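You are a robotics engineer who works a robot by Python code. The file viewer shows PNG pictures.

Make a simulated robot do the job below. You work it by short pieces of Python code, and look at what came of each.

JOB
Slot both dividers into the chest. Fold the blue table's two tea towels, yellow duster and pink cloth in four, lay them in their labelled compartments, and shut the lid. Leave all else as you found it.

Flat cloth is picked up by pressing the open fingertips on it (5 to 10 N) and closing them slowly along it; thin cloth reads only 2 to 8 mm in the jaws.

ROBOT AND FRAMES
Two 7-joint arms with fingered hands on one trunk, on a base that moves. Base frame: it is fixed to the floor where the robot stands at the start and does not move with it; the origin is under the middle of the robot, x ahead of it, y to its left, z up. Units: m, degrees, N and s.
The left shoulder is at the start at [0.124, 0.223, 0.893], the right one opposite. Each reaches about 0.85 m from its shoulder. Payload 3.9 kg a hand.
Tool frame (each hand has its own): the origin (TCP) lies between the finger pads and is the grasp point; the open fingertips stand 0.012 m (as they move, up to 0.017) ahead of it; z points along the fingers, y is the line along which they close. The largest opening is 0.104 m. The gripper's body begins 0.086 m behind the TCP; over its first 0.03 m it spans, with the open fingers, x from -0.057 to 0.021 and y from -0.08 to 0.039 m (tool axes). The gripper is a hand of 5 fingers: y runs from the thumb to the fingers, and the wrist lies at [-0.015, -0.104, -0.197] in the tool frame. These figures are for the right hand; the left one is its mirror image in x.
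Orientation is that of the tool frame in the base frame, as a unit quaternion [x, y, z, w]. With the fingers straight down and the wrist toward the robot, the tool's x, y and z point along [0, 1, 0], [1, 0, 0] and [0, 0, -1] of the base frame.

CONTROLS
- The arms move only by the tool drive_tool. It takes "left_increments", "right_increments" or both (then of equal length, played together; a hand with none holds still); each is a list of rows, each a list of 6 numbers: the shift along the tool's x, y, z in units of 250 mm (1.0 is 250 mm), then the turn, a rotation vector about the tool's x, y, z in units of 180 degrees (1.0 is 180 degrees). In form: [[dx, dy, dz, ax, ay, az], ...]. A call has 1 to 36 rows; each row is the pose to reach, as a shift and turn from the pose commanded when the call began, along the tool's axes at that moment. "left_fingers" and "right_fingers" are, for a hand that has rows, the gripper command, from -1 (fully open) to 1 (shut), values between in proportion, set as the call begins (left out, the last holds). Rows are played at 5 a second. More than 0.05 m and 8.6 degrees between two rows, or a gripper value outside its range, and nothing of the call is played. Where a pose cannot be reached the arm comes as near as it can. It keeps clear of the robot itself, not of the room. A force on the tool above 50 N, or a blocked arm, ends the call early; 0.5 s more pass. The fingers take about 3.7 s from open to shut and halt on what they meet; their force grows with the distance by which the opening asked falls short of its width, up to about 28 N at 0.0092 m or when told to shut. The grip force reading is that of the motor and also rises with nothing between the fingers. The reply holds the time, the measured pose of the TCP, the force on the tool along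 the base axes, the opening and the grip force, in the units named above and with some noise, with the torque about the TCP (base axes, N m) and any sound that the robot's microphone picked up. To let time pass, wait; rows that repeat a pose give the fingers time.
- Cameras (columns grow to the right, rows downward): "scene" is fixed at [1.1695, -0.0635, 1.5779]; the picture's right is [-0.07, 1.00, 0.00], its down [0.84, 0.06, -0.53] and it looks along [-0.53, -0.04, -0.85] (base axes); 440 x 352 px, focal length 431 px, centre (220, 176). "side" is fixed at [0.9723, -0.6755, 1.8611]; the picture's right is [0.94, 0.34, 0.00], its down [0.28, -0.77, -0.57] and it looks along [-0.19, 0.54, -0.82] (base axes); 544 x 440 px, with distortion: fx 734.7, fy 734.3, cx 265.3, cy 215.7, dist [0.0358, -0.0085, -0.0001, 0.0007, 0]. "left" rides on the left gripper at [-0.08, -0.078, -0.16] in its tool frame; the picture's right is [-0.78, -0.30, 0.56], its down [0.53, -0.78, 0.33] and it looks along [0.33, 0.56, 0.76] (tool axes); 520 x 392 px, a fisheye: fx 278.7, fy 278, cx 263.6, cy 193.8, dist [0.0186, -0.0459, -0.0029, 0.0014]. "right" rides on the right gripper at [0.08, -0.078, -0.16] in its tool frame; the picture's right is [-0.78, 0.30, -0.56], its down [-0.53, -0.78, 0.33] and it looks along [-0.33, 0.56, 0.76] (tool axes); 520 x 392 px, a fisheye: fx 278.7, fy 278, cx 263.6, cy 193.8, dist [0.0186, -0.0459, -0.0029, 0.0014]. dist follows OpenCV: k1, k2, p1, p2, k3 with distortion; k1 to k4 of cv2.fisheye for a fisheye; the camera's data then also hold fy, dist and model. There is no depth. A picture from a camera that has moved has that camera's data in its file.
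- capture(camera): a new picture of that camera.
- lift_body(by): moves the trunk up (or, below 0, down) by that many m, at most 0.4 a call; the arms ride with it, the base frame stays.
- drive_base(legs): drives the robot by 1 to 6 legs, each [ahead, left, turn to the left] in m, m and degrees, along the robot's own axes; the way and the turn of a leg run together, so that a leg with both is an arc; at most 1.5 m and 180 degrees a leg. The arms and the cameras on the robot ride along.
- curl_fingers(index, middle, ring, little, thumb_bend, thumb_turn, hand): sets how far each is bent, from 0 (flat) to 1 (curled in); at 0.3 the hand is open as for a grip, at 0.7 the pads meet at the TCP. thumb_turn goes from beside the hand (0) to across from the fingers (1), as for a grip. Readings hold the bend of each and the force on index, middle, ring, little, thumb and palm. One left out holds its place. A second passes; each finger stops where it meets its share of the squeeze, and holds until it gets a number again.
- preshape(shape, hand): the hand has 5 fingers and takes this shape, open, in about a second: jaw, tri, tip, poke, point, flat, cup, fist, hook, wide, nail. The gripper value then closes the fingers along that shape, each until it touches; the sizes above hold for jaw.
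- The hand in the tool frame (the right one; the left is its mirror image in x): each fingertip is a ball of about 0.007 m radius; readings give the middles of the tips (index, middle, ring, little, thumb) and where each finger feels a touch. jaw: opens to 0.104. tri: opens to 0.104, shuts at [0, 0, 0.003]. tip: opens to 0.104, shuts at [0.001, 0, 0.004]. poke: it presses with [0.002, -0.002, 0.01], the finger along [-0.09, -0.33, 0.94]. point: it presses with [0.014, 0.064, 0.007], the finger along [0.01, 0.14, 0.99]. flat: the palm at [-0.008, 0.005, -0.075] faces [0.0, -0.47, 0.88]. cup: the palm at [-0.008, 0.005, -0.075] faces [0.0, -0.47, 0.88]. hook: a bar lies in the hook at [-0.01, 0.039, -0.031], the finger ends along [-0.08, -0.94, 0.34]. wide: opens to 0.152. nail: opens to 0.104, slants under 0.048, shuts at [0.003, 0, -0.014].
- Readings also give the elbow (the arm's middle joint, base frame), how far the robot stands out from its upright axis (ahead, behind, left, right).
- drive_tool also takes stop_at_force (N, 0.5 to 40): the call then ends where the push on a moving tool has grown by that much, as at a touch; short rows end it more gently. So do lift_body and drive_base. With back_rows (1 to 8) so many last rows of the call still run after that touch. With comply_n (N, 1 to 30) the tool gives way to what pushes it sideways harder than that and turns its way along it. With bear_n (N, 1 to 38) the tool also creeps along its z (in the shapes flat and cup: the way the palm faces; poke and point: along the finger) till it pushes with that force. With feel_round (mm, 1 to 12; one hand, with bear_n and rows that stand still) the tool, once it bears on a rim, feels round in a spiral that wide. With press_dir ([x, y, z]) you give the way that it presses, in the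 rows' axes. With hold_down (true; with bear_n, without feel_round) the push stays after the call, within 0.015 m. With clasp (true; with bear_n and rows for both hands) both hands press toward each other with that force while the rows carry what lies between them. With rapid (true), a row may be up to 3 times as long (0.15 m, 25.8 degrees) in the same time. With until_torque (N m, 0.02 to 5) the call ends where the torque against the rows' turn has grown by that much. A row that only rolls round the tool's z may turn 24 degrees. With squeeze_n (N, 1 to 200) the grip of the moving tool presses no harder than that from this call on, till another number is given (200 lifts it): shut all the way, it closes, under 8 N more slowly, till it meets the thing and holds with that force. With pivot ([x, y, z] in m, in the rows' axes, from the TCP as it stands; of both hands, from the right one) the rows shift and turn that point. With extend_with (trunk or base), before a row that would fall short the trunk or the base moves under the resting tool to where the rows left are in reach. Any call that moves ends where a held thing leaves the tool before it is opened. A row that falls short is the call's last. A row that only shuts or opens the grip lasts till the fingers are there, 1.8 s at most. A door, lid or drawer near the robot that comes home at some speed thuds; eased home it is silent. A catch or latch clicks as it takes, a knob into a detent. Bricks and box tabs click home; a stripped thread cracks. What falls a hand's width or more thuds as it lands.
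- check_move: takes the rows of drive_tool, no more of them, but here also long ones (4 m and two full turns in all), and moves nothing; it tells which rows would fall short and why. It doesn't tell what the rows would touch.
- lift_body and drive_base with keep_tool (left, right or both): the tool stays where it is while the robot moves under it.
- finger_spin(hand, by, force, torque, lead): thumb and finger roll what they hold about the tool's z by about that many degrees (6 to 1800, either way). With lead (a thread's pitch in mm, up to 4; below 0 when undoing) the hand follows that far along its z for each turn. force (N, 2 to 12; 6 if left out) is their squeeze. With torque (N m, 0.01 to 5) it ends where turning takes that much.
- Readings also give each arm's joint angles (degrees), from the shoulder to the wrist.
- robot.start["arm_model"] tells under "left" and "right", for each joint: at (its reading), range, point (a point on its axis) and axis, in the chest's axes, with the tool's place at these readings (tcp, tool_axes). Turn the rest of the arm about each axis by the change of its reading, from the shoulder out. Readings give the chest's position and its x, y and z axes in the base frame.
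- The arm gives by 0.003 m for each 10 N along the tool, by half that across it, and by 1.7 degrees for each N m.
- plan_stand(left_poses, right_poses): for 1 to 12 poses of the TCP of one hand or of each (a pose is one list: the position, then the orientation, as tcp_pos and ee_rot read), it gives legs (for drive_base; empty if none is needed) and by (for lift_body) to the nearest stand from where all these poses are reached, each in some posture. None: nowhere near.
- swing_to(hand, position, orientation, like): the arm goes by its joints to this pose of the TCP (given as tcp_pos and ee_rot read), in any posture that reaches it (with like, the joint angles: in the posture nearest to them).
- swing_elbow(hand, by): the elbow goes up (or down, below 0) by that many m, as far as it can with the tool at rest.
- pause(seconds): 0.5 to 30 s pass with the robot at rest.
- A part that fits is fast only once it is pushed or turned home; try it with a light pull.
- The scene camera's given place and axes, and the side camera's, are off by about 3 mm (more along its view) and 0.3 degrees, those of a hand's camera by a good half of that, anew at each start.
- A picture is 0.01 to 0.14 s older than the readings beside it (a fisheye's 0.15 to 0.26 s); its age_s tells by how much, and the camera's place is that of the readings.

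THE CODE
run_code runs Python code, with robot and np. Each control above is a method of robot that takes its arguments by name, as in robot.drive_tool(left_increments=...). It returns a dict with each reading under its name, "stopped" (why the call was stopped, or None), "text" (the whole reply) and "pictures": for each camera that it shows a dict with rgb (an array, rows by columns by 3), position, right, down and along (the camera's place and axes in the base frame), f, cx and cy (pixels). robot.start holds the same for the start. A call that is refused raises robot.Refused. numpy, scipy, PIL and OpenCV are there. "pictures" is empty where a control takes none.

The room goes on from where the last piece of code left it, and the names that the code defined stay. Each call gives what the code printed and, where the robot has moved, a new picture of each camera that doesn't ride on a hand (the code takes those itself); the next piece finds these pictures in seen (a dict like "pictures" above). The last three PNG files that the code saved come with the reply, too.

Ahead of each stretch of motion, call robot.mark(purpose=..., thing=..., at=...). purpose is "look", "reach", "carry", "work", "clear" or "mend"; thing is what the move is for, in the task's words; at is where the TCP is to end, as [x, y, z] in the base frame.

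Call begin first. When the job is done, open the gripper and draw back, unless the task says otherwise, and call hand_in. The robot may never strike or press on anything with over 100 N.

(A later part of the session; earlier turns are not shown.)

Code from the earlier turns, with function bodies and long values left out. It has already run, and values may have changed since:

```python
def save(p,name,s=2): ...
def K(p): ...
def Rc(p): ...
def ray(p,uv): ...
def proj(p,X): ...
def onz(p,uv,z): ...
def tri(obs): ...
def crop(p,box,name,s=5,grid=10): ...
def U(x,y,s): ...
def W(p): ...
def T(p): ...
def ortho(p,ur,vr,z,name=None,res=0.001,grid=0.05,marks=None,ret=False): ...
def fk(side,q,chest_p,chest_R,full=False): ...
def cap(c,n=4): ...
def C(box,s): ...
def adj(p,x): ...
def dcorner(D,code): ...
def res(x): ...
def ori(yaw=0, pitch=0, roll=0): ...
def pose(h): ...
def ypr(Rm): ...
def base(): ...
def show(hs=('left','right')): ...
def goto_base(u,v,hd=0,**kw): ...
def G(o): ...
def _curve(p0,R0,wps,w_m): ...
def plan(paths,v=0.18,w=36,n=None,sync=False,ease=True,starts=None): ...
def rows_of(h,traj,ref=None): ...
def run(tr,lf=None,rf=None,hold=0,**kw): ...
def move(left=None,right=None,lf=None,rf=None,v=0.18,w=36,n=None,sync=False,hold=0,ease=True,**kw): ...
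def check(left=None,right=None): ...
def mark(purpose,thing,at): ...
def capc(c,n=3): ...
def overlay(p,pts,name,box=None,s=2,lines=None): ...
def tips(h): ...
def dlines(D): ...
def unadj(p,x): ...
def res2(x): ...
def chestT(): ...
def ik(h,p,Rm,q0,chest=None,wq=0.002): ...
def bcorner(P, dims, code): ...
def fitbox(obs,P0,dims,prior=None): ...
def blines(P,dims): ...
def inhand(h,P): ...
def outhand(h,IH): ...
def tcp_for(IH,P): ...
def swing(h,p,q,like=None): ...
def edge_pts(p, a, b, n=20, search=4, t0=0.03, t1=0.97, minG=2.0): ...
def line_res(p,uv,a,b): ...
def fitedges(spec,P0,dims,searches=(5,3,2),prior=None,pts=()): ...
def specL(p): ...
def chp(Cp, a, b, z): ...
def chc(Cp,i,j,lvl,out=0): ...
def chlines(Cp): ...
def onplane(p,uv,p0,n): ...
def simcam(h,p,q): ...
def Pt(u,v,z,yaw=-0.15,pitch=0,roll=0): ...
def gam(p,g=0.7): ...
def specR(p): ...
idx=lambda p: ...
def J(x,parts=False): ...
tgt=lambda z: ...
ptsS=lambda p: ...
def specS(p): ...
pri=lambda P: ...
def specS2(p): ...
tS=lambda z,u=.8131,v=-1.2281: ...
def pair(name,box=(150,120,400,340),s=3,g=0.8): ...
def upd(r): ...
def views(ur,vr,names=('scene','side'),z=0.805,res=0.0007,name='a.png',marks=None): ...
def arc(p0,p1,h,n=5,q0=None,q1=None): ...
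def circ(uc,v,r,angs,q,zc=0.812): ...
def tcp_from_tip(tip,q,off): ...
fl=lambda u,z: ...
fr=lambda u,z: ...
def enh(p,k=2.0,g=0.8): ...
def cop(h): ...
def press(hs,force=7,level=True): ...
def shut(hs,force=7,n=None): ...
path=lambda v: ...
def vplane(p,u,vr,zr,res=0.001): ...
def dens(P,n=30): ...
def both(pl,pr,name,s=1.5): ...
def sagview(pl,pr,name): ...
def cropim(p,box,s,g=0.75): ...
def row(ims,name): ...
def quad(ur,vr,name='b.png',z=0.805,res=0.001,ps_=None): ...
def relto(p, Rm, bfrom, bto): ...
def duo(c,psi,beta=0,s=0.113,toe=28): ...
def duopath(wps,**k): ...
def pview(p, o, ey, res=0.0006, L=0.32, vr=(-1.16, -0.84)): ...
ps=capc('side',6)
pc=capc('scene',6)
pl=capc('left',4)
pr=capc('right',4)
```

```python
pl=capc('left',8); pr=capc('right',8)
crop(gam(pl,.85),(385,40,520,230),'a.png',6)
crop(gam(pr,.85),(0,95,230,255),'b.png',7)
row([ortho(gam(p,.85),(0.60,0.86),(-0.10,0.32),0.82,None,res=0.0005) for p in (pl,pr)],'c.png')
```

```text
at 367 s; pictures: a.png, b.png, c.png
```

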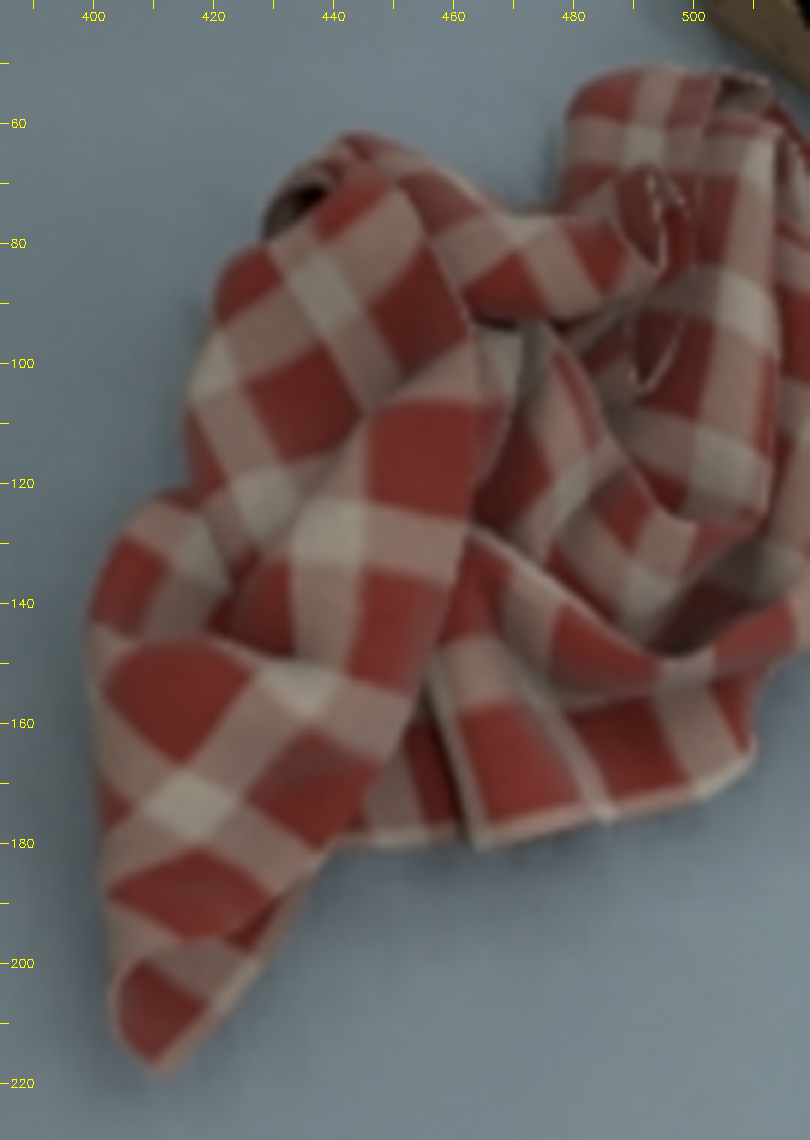

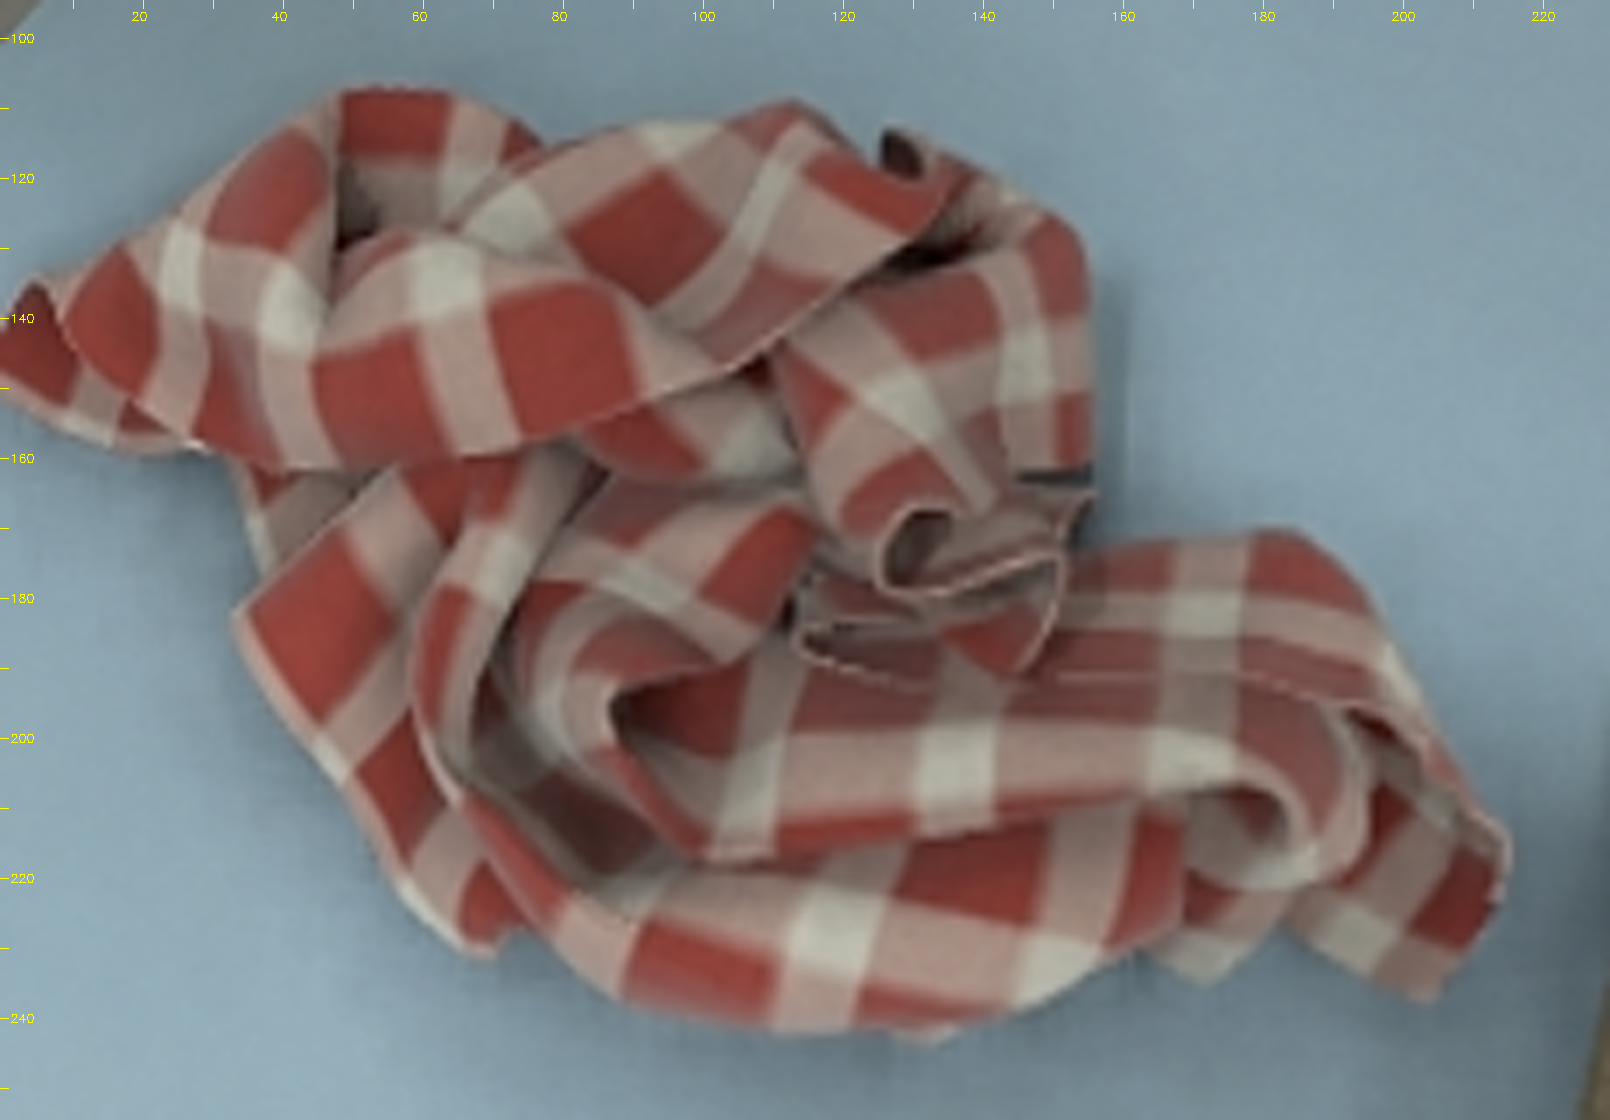

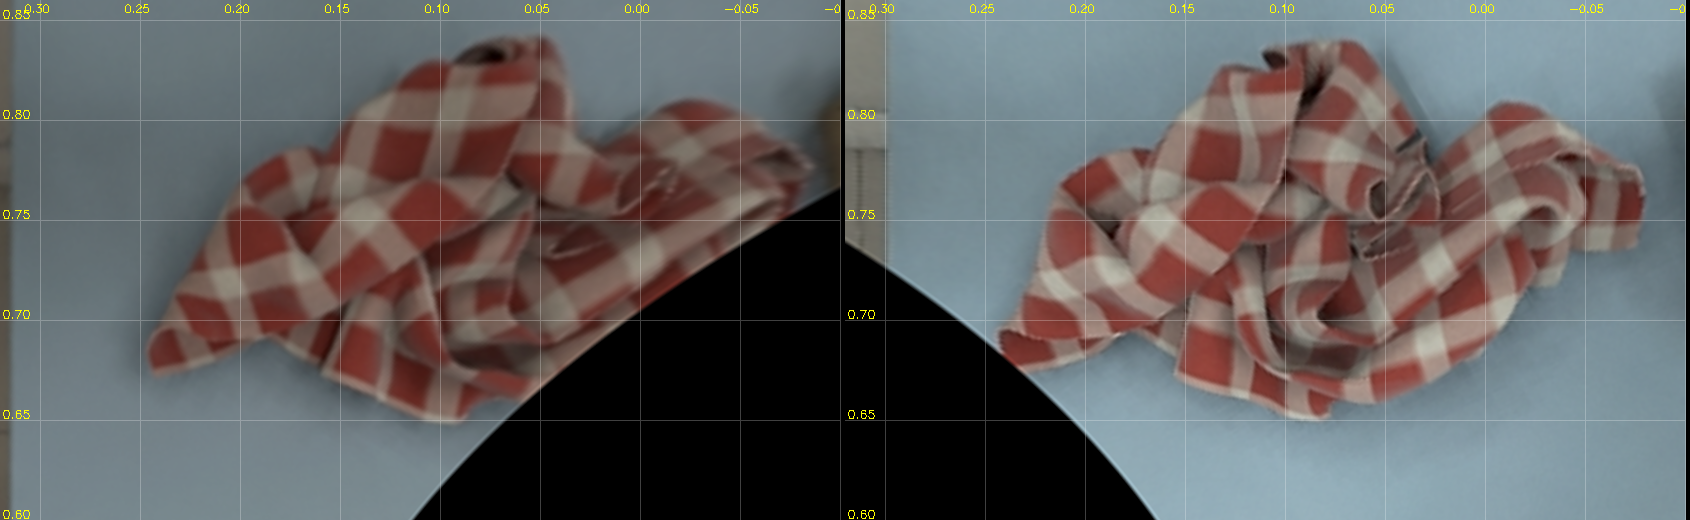

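```python
cl=C((385,40),6); cr=C((0,95),7); cs=C((235,20),7); cc=C((330,135),9)
def t3(nm,*obs):
    X,e=tri(list(obs)); print(nm,T(X),[tuple(x) for x in e]); return T(X)
t3('P tip',(pl,cl(160,1076)),(ps,cs(195,115)))
t3('P curl',(pl,cl(112,1005)),(ps,cs(258,92)),(pr,cr(35,285)))
t3('P curl2',(pl,cl(112,1005)),(pr,cr(35,285)))
t3('P hem stripe',(pl,cl(245,985)),(pr,cr(100,438)))
t3('flap cross',(pl,cl(190,805)),(pr,cr(180,262)))
t3('flap cross2',(pl,cl(305,690)),(pr,cr(290,305)))
t3('pleat',(pl,cl(480,850)),(pr,cr(235,615)))
t3('hem end',(pl,cl(745,770)),(pr,cr(475,952)))
t3('R2',(pr,cr(1208,985)),(ps,cs(328,872)),(pc,cc(188,523)))
t3('R1',(pr,cr(1435,1002)),(ps,cs(385,962)),(pc,cc(68,595)))
t3('R1 sq',(pr,cr(1360,945)),(ps,cs(410,925)),(pc,cc(140,620)))
t3('loop',(pr,cr(1270,868)),(ps,cs(370,745)))
t3('roll end',(pr,cr(1170,920)),(ps,cs(335,762)))
t3('roll sq',(pr,cr(1060,965)),(ps,cs(228,668)),(pc,cc(325,295)))
row([ortho(gam(p,.85),(0.64,0.82),(-0.11,0.05),0.81,None,res=0.0003,grid=0.02) for p in (pr,ps,pc)],'c.png')
```

```text
P tip [0.6748 0.243  0.8111] [(np.float64(0.2), np.float64(0.2)), (np.float64(0.2), np.float64(-0.1))]
P curl [0.6933 0.2438 0.8185] [(np.float64(-0.4), np.float64(-1.2)), (np.float64(0.1), np.float64(0.4)), (np.float64(-1.1), np.float64(0.5))]
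P curl2 [0.6941 0.2442 0.8158] [(np.float64(-0.7), np.float64(-0.9)), (np.float64(-0.5), np.float64(1.0))]
P hem stripe [0.6856 0.2154 0.7982] [(np.float64(-0.3), np.float64(-0.3)), (np.float64(-0.2), np.float64(0.4))]
flap cross [0.7141 0.208  0.8317] [(np.float64(-0.1), np.float64(-0.2)), (np.float64(-0.1), np.float64(0.2))]
flap cross2 [0.7166 0.1752 0.8427] [(np.float64(-0.6), np.float64(-0.8)), (np.float64(-0.5), np.float64(0.9))]
pleat [0.674  0.1573 0.8145] [(np.float64(-0.0), np.float64(-0.0)), (np.float64(-0.0), np.float64(0.0))]
hem end [0.6532 0.0846 0.8008] [(np.float64(-0.3), np.float64(-0.4)), (np.float64(-0.2), np.float64(0.5))]
R2 [ 0.7234 -0.0394  0.8011] [(np.float64(0.4), np.float64(0.7)), (np.float64(0.1), np.float64(0.4)), (np.float64(0.8), np.float64(-0.1))]
R1 [ 0.7399 -0.0786  0.8127] [(np.float64(0.1), np.float64(0.6)), (np.float64(0.4), np.float64(0.2)), (np.float64(0.4), np.float64(-0.2))]
R1 sq [ 0.7458 -0.0615  0.8058] [(np.float64(0.3), np.float64(0.0)), (np.float64(0.1), np.float64(0.8)), (np.float64(0.7), np.float64(-0.5))]
loop [ 0.7334 -0.0322  0.8455] [(np.float64(-0.0), np.float64(0.2)), (np.float64(0.1), np.float64(-0.1))]
roll end [ 0.7233 -0.0228  0.827 ] [(np.float64(0.1), np.float64(-0.7)), (np.float64(-0.5), np.float64(0.2))]
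roll sq [ 0.6969 -0.0088  0.8468] [(np.float64(-0.1), np.float64(1.5)), (np.float64(1.0), np.float64(0.2)), (np.float64(0.5), np.float64(-0.4))]
at 367 s; pictures: c.png
```

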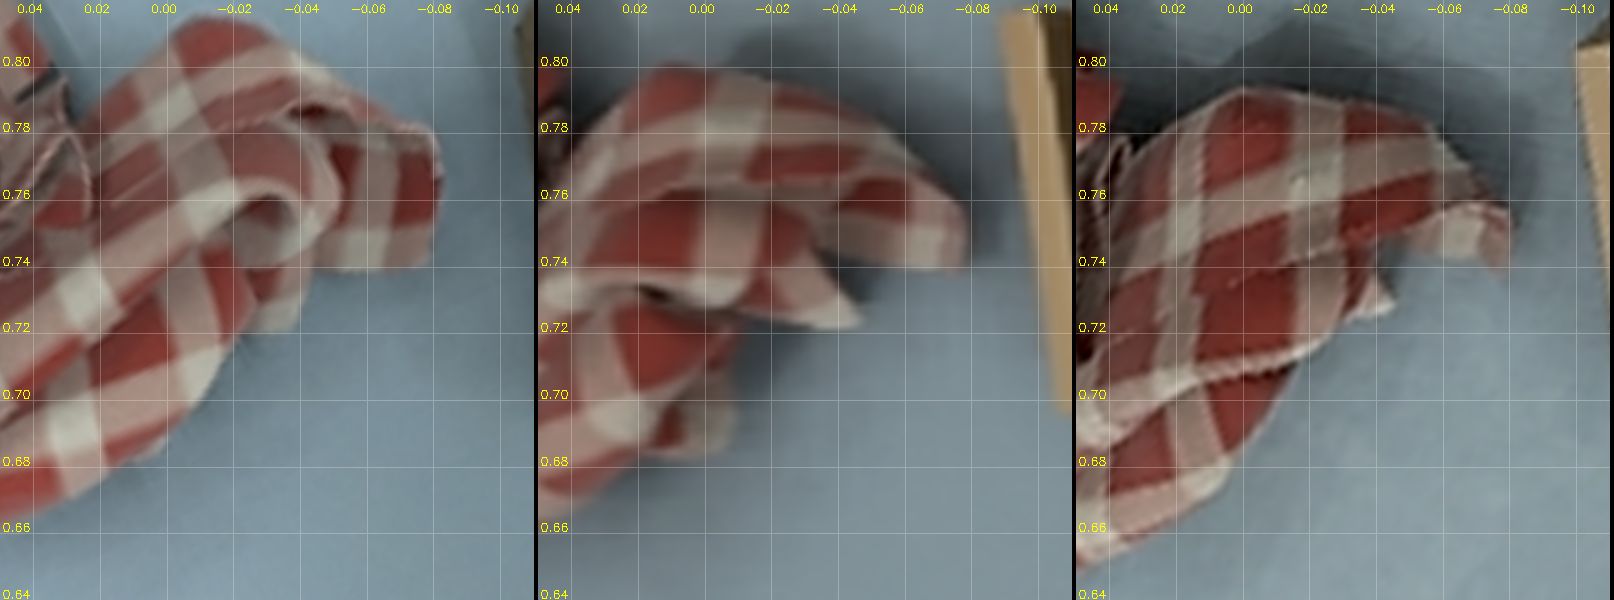

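```python
gP=np.array([0.690,0.231,0.822]); qP=ori(25,-0.3)
L=[(gP+[-0.004,0.012,0.06],qP),(gP,qP)]
r=check(left=L)
mark('reach','red tea towel',gP)
r=move(left=L,v=0.15,lf=G(0.046)); show(['left']); print(tips('left'))
pl=capc('left',3); row([cropim(pl,(180,110,420,350),4,.8)],'a.png')
```

```text
every row is in reach
left fingertips at the last pose, as now bent (base frame): [[0.614, 0.434, 0.818], [0.603, 0.447, 0.818], [0.592, 0.46, 0.822], [0.583, 0.473, 0.834], [0.574, 0.406, 0.819]]
t 370.0 stopped: None | base [ 0.2066  0.0328 -0.2   ] chest [0.1832 0.0301 1.2105] [-0.325, 0.067]
  left [0.6898 0.2305 0.822 ] ypr [25.  -0.1  0. ] F [-0.3  0.1  0.4] M [-0.02 -0.   -0.01] open 0.0459 ff [0.0, 0.1, 0.1, 0.0, 0.1, 0.0] 
     q [78.2, 40.9, -109.3, 105.3, 33.5, -74.4, 108.5] elb [0.4758 0.4516 1.146 ]
[[0.7192 0.2373 0.8178]
 [0.7121 0.2528 0.8176]
 [0.7061 0.2687 0.822 ]
 [0.7005 0.2828 0.8343]
 [0.6619 0.2176 0.819 ]]
at 370 s; pictures: scene, side, a.png
```

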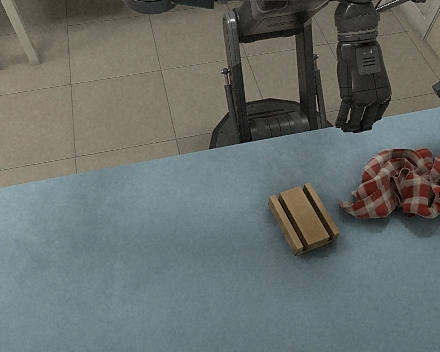

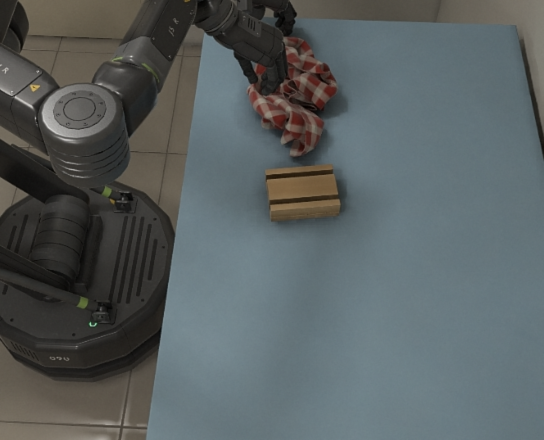

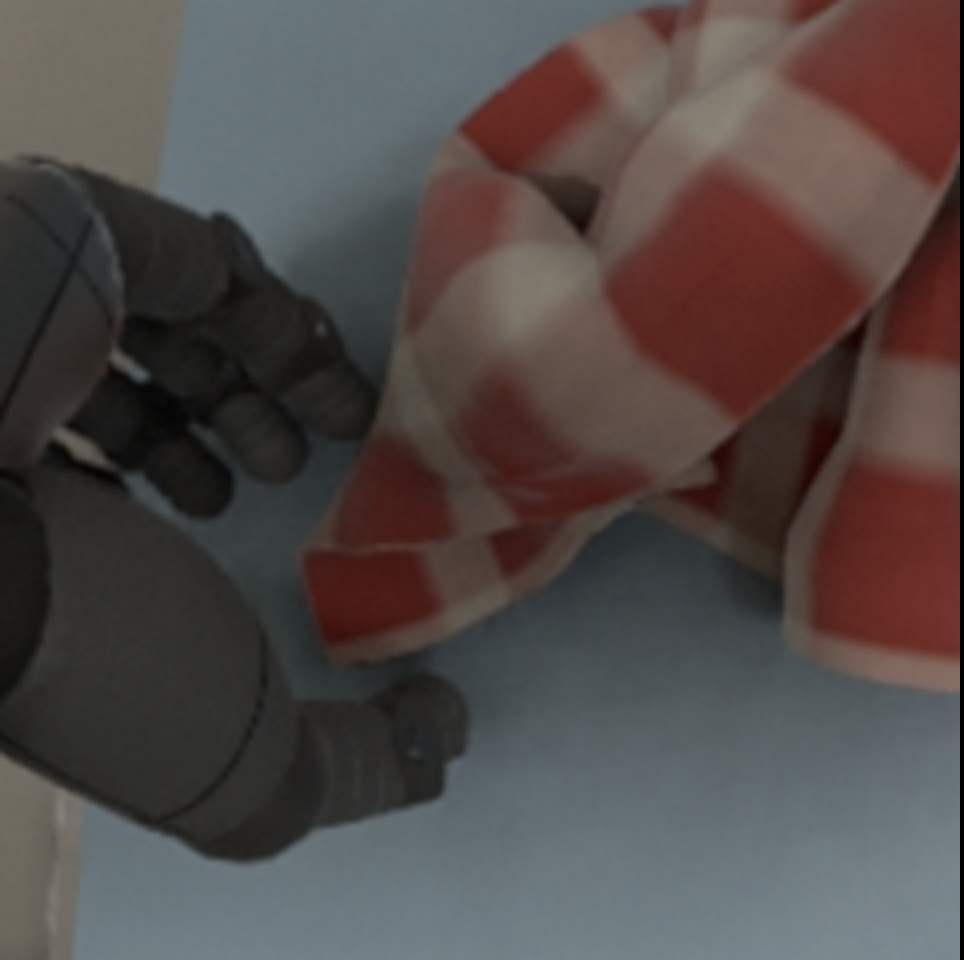

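```python
mark('work','red tea towel',(0.688,0.235,0.812))
r=move(left=[((0.688,0.2345,0.816),qP)],n=1)
r=press(['left'],4,level=False); r=shut(['left'],4); show(['left'])
pl=capc('left',3); row([cropim(pl,(180,110,420,350),4,.8)],'a.png')
```

```text
press left F 1.4 cop 0.0 z 0.8119 pitch -0.4 -> 0.0
t 375.4 stopped: None | base [ 0.2066  0.0328 -0.2   ] chest [0.1829 0.03   1.2105] [-0.325, 0.067]
  left [0.6883 0.2353 0.8117] ypr [25.  -0.6  0. ] F [-0.2  0.8  4. ] M [ 0.01  0.03 -0.01] open 0.0 ff [0.0, 0.1, 0.1, 0.0, 0.0, 0.0] 
     q [76.7, 41.2, -109.4, 104.7, 31.4, -73.8, 109.0] elb [0.473  0.4525 1.14  ]
at 376 s; pictures: scene, side, a.png
```

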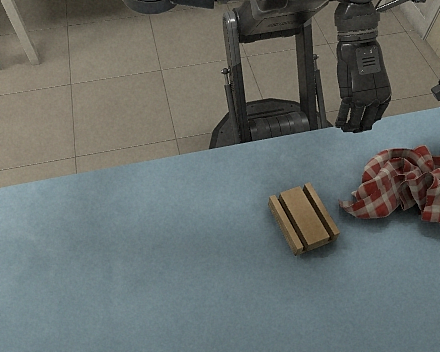

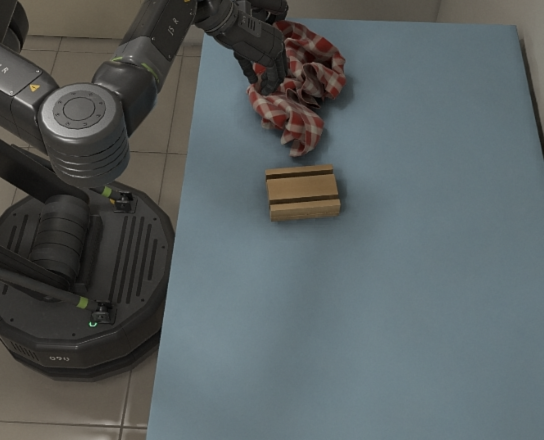

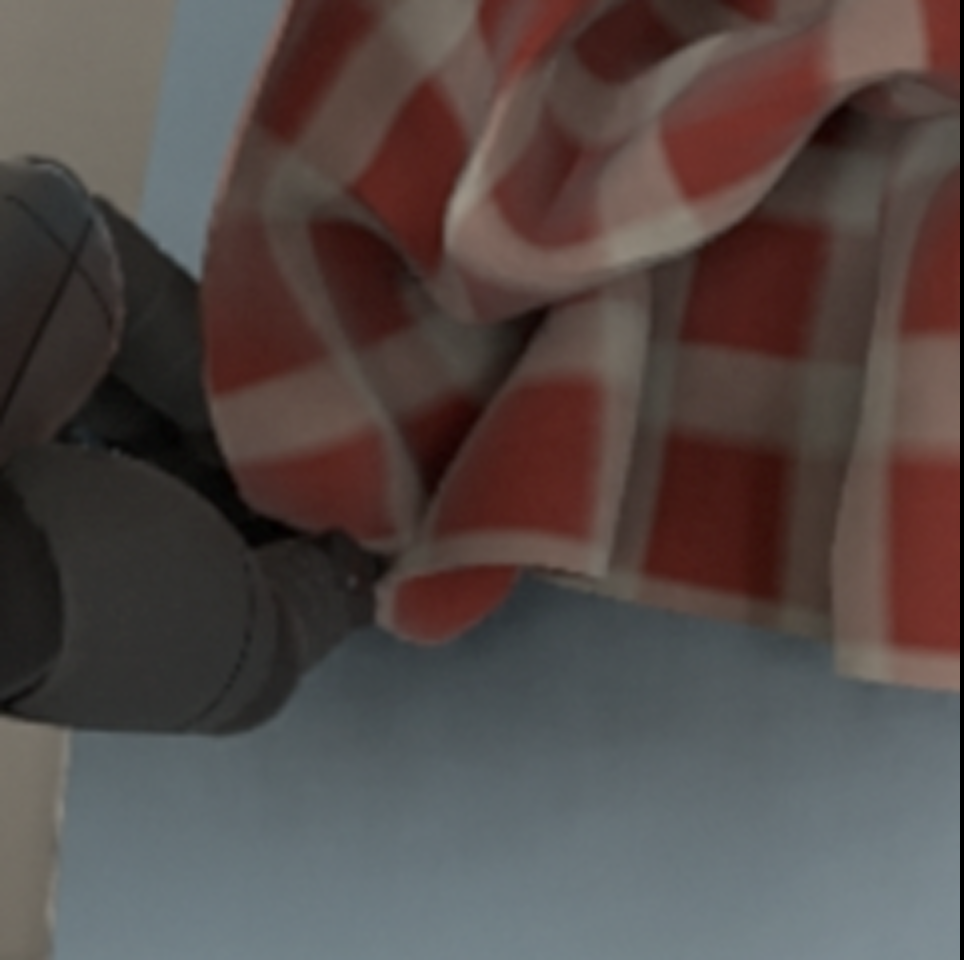

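```python
mark('work','red tea towel',(0.70,0.33,0.98))
r=move(left=[((0.688,0.25,0.86),ori(20,0)),((0.70,0.33,0.98),ori(5,0))],v=0.14); show(['left'])
pl=capc('left',3); pr=capc('right',3); ps=capc('side',3)
both(pl,pr,'a.png'); row([cropim(pl,(240,40,520,320),3,.8),cropim(pr,(0,60,240,290),4,.8)],'b.png')
```

```text
t 378.3 stopped: None | base [ 0.2066  0.0328 -0.2   ] chest [0.183  0.0308 1.2094] [-0.325, 0.067]
  left [0.6999 0.33   0.9779] ypr [5.2 0.2 0. ] F [ 0.  -0.5 -0.3] M [ 0.07 -0.01  0.06] open 0.0 ff [0.1, 0.0, 0.1, 0.0, 0.1, 0.1] 
     q [98.1, 65.4, -104.7, 113.0, 56.4, -61.2, 63.7] elb [0.3768 0.5415 1.223 ]
at 379 s; pictures: scene, side, a.png, b.png
```

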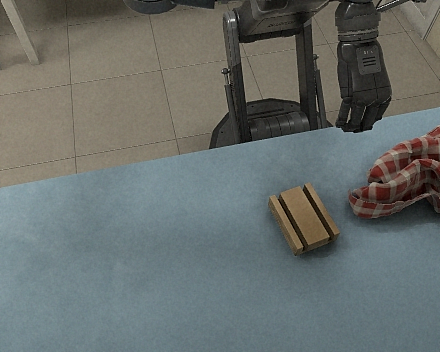

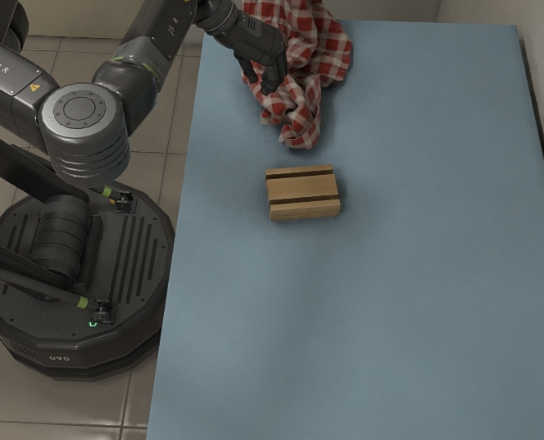

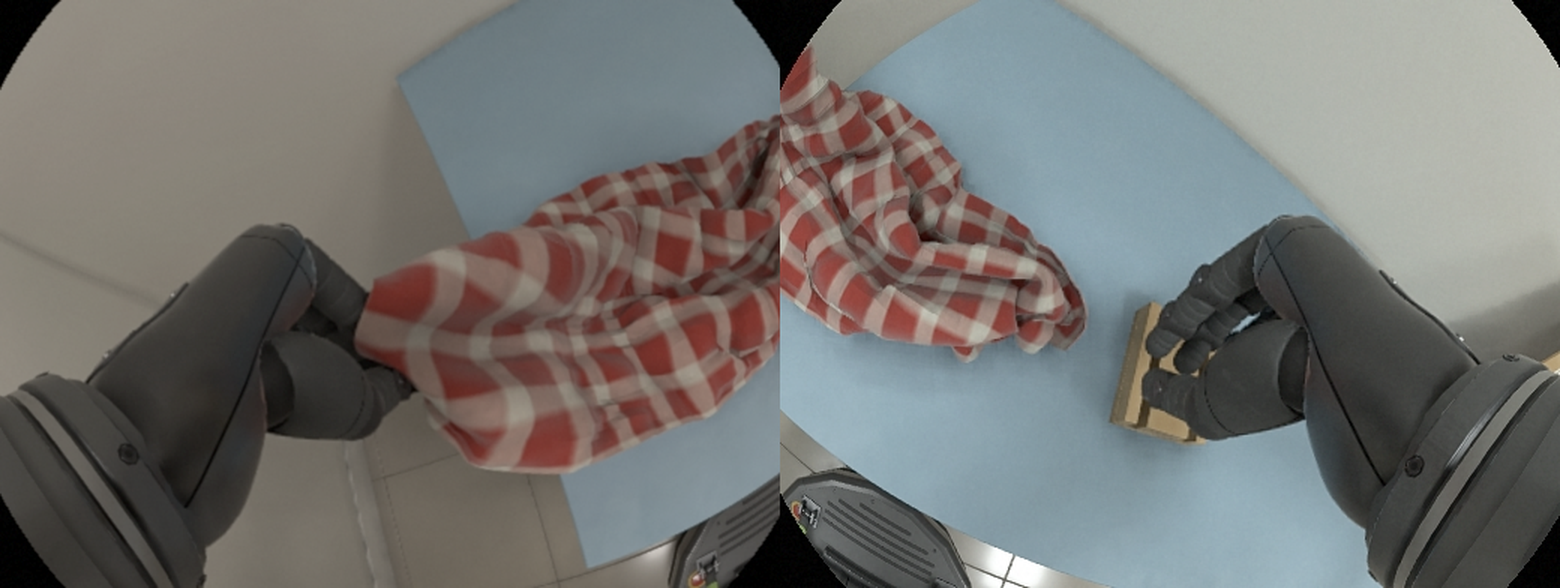

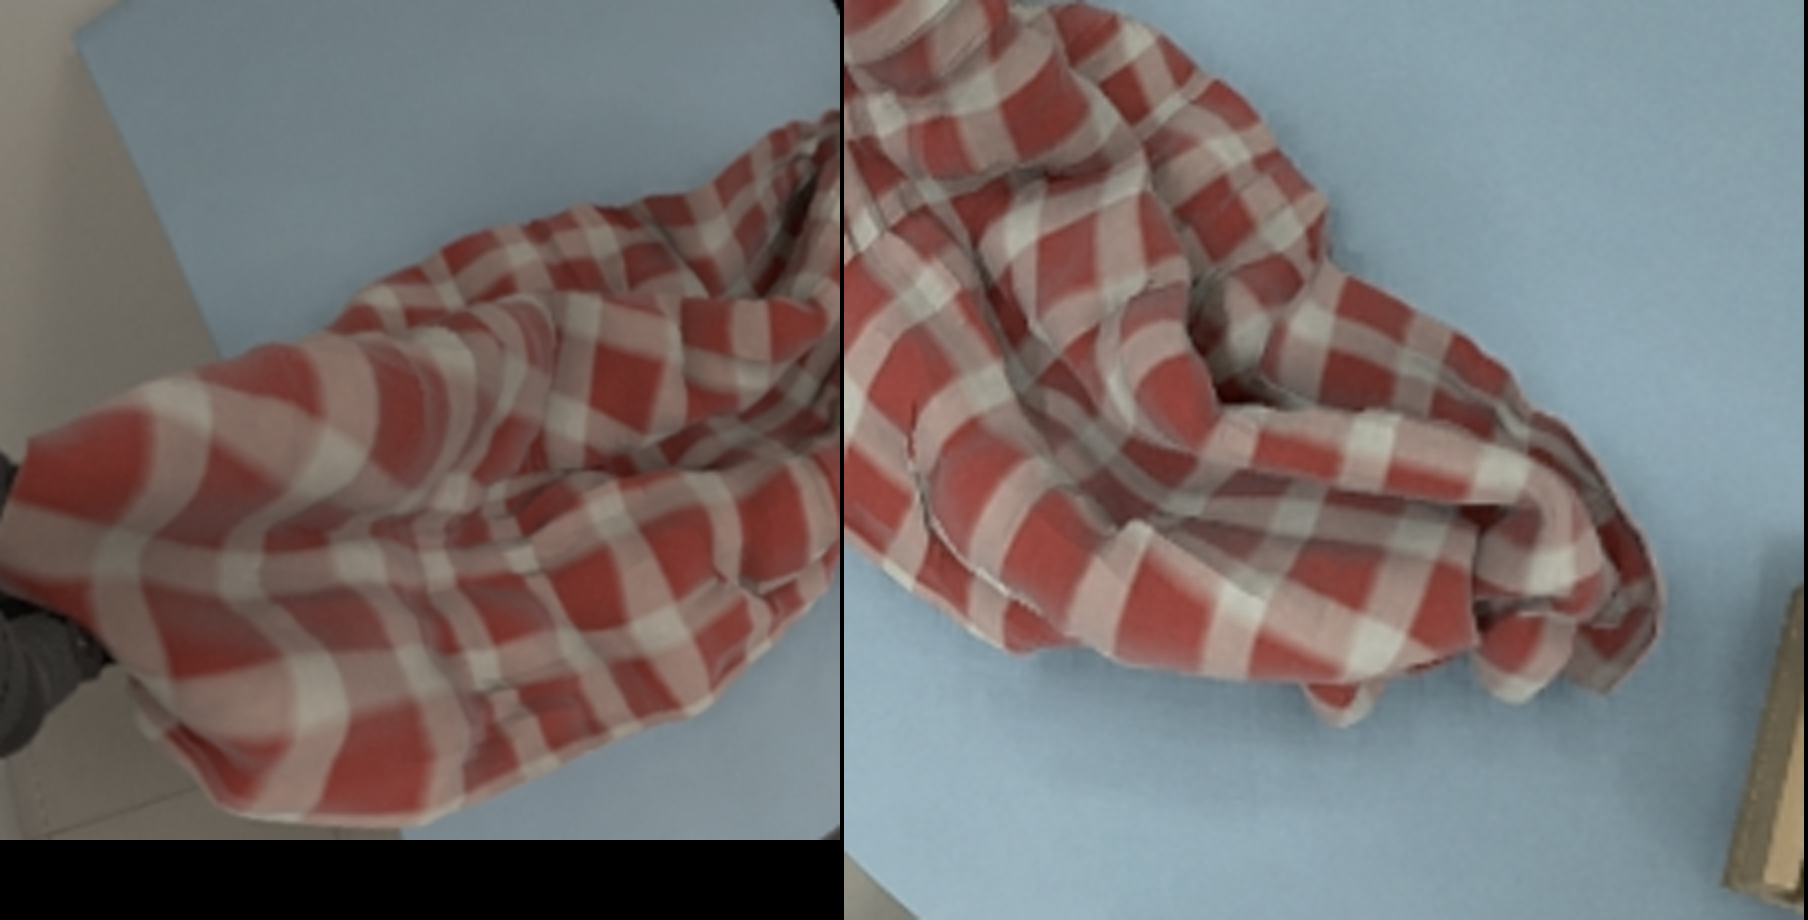

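```python
g=(0.62,0.41,1.10)
check(left=[(g,ori(5,-10))])
mark('work','red tea towel',g)
r=move(left=[(g,ori(5,-10))],v=0.14); show(['left'])
pl=capc('left',3); pr=capc('right',3); ps=capc('side',3); pc=capc('scene',3)
both(pl,pr,'a.png'); row([cropim(pr,(0,80,220,300),4,.8),cropim(pc,(330,100,440,240),6,.8)],'b.png')
```

```text
every row is in reach
left fingertips at the last pose, as now bent (base frame): [[0.478, 0.568, 1.096], [0.47, 0.583, 1.096], [0.463, 0.6, 1.1], [0.457, 0.613, 1.112], [0.472, 0.576, 1.099]]
t 380.9 stopped: None | base [ 0.2066  0.0328 -0.2   ] chest [0.1822 0.0311 1.2094] [-0.325, 0.067]
  left [0.6197 0.4101 1.0999] ypr [  5.  -10.   -0.3] F [-0.3 -0.   0. ] M [0.03 0.02 0.02] open 0.0 ff [0.0, 0.1, 0.1, 0.0, 0.1, 0.1] 
     q [108.8, 91.1, -93.0, 128.3, 66.2, -67.5, 46.7] elb [0.2369 0.5801 1.212 ]
at 384 s; pictures: scene, side, a.png, b.png
```

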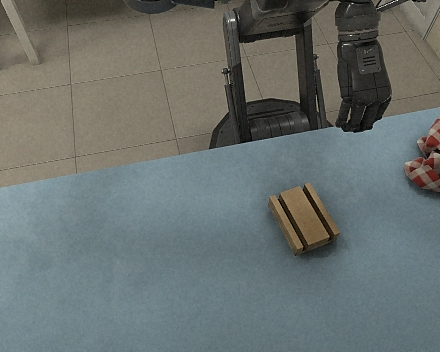

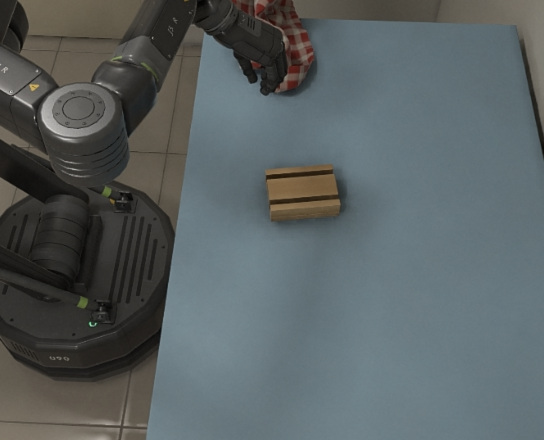

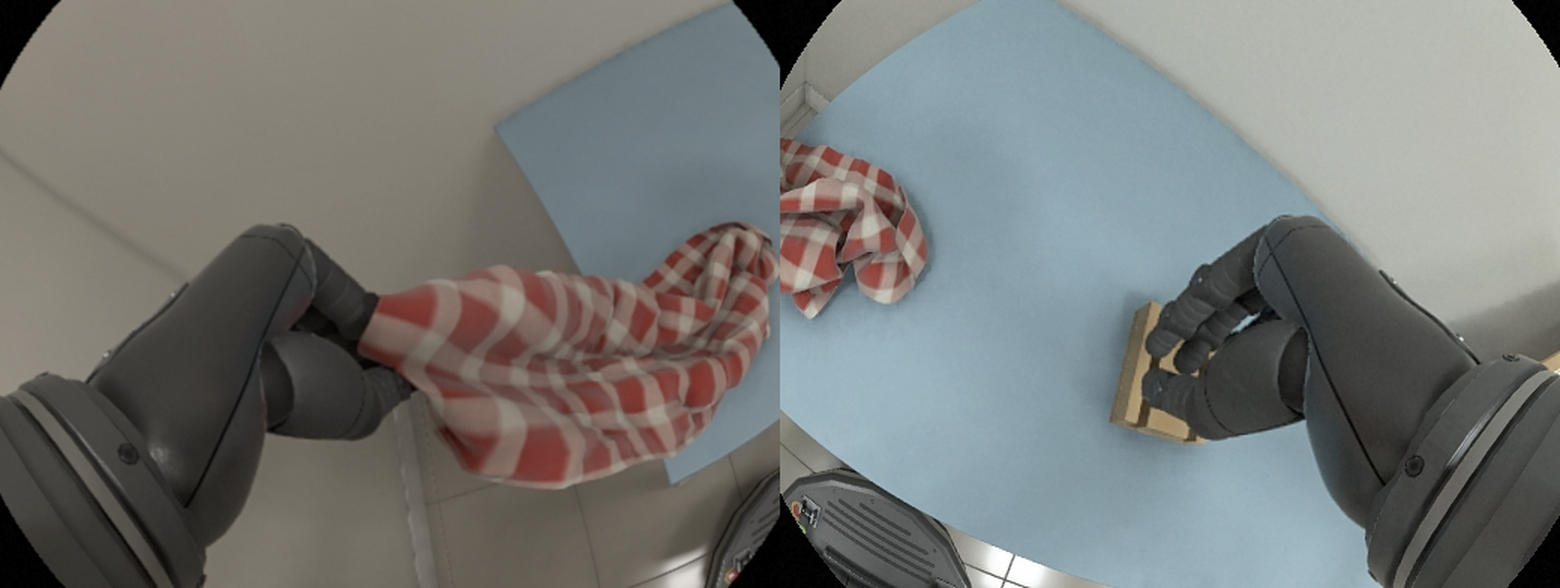

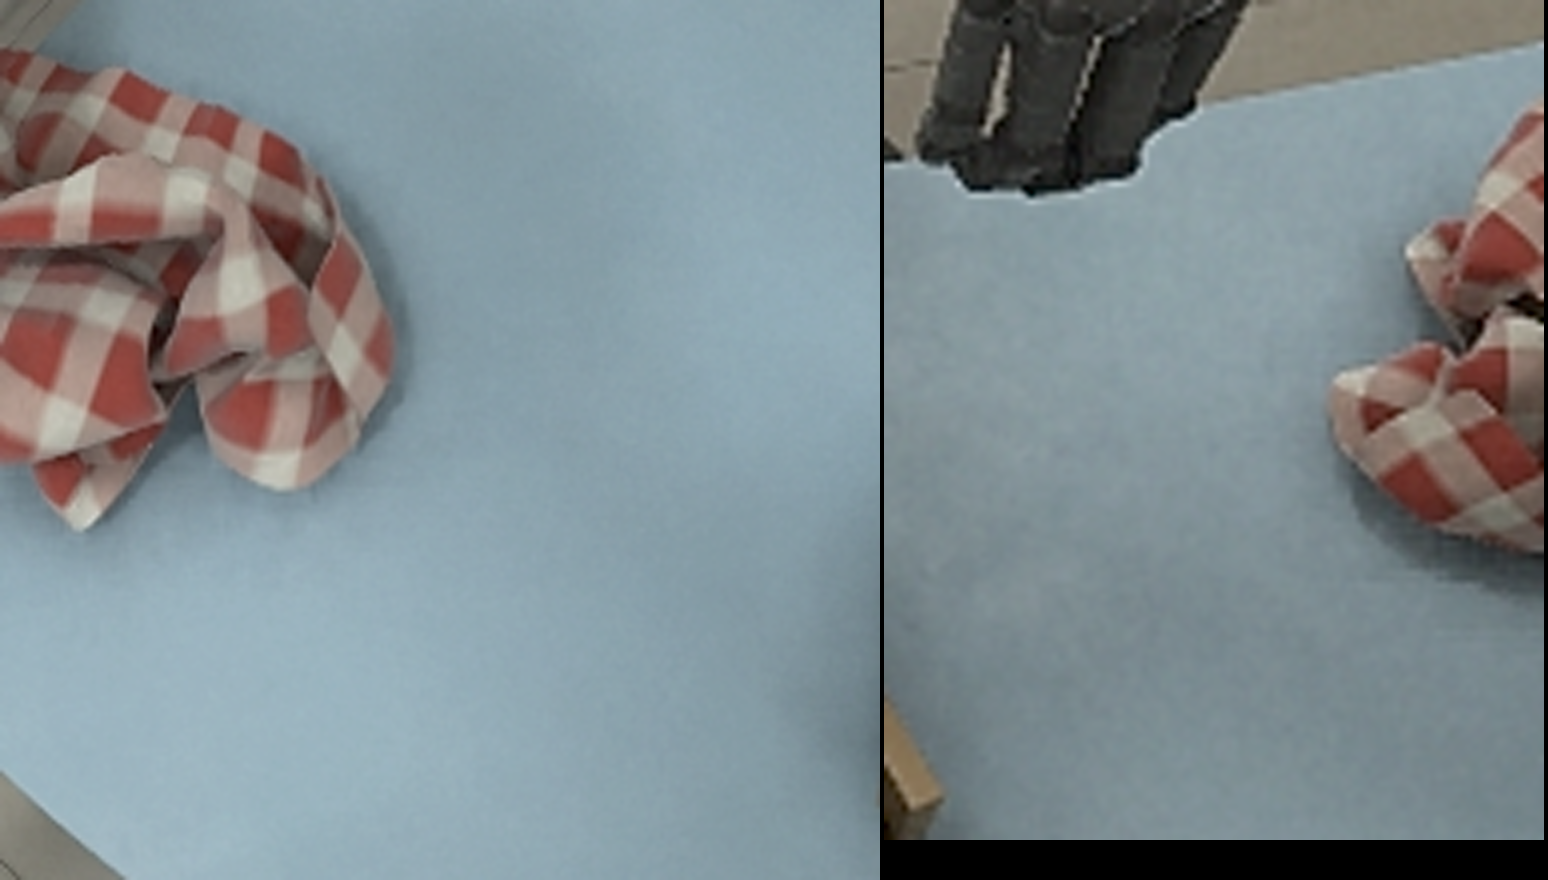

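```python
L=[((0.625,0.33,1.27),ori(0,-30)),((0.63,0.24,1.48),ori(-5,-55))]
r=check(left=L)
if 'every row' in r['text']:
    mark('carry','red tea towel',L[-1][0])
    r=move(left=L,v=0.2); show(['left'])
    pl=capc('left',3); pr=capc('right',3); ps=capc('side',3); pc=capc('scene',3)
    both(pl,pr,'a.png')
```

```text
every row is in reach
left fingertips at the last pose, as now bent (base frame): [[0.538, 0.407, 1.479], [0.533, 0.423, 1.476], [0.527, 0.44, 1.48], [0.515, 0.452, 1.488], [0.533, 0.415, 1.479]]
t 386.6 stopped: None | base [ 0.2066  0.0328 -0.2   ] chest [0.1823 0.0304 1.2104] [-0.325, 0.067]
  left [0.6297 0.2388 1.4801] ypr [ -5.3 -54.8   0.3] F [-0.  -0.1 -0.1] M [0.07 0.12 0.05] open 0.0 ff [0.0, 0.1, 0.0, 0.0, 0.0, 0.1] 
     q [136.1, 58.6, -74.4, 119.4, 59.5, -75.7, 59.9] elb [0.352  0.5219 1.347 ]
at 392 s; pictures: scene, side, a.png
```

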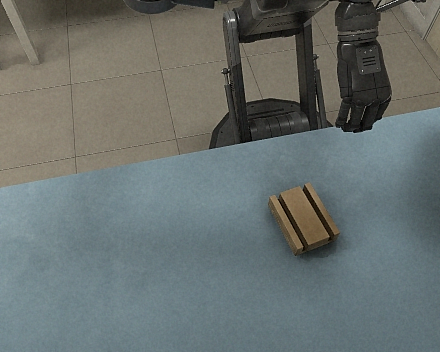

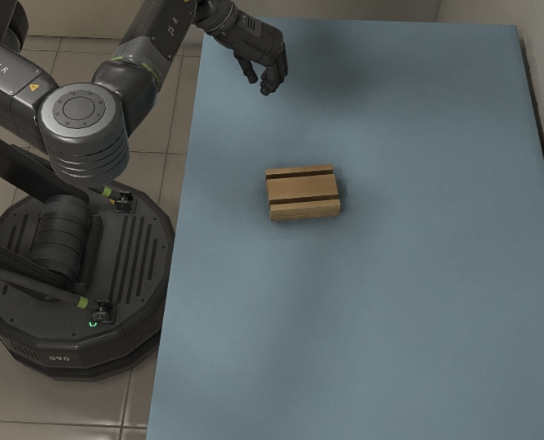

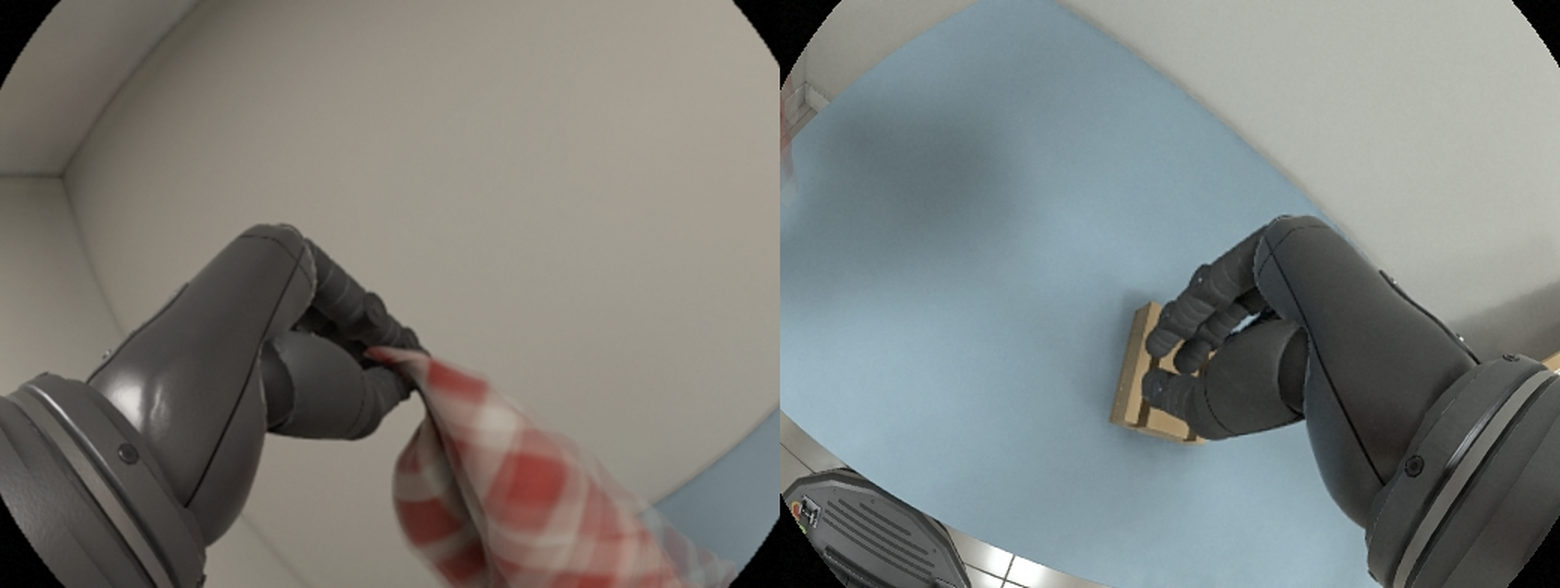

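```python
mark('carry','red tea towel',(0.63,-0.33,1.48))
r=goto_base(0.205,-0.535,0); show()
pl=capc('left',1); pr=capc('right',1); ps=capc('side',1); pc=capc('scene',1)
both(pl,pr,'a.png')
```

```text
t 396.4 stopped: None | base [ 0.2041 -0.5427 -0.1   ] chest [ 0.1799 -0.5448  1.2104] [-0.325, 0.067]
  left [ 0.6272 -0.3361  1.4795] ypr [ -5.3 -54.8   0.3] F [-0.2 -0.4 -0.2] M [0.07 0.09 0.11] open 0.0 ff [0.1, 0.1, 0.0, 0.0, 0.1, 0.0] 
     q [136.0, 58.7, -74.4, 119.5, 59.5, -75.6, 59.9] elb [ 0.349  -0.0523  1.346 ]
  right [ 0.6817 -0.6403  0.9988] ypr [-0.   0.1  0.2] F [-0.6 -0.2  0.2] M [-0.   -0.04  0.  ] open 0.0033 ff [0.0, 0.1, 0.0, 0.1, 0.0, 0.0] 
     q [88.9, 36.3, -90.1, 114.3, 51.6, -82.2, 80.6] elb [ 0.4925 -0.9474  1.2   ]
at 398 s; pictures: scene, side, a.png
```

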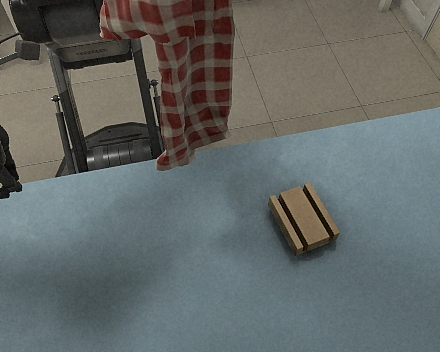

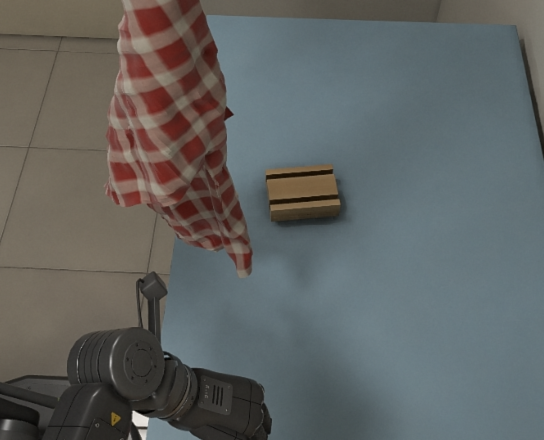

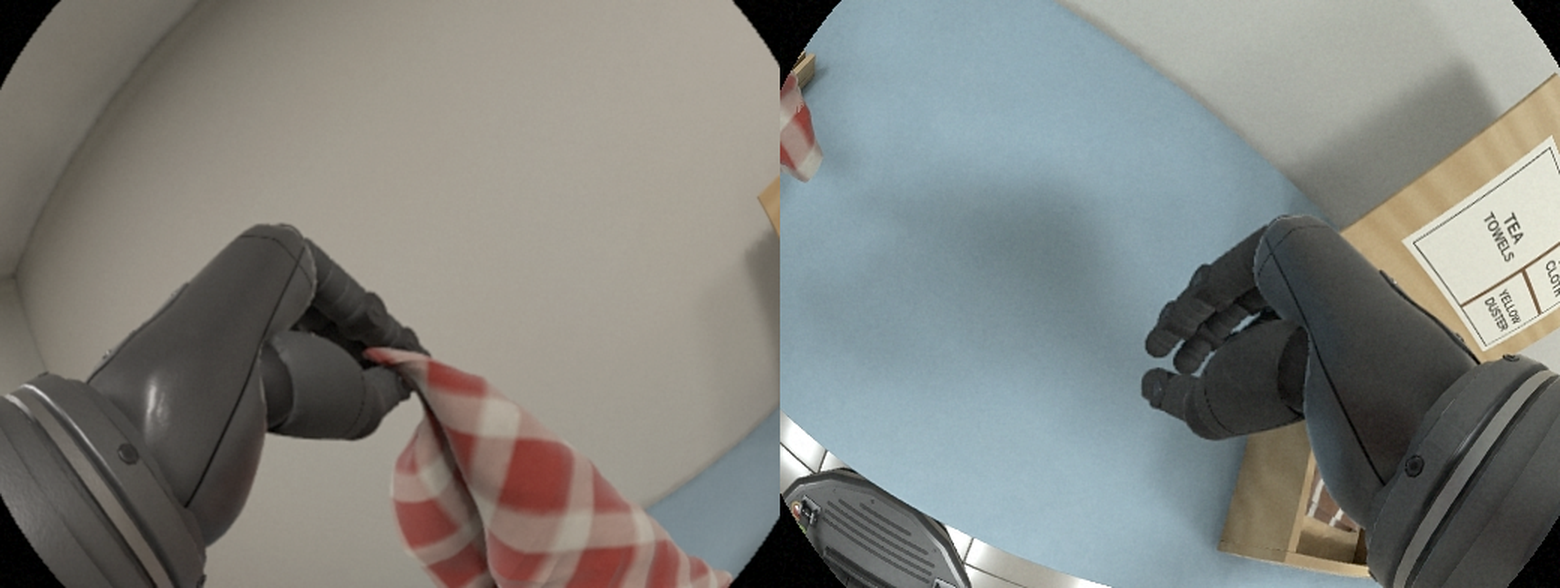

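```python
import time; time.sleep(2)
ps=capc('side',2); pc=capc('scene',2); pr=capc('right',2); pl=capc('left',2)
crop(gam(ps,.8),(90,0,280,290),'a.png',4)
crop(gam(pc,.75),(85,0,250,180),'b.png',6)
save(gam(pl,.8),'c.png',2)
```

```text
at 403 s; pictures: a.png, b.png, c.png
```

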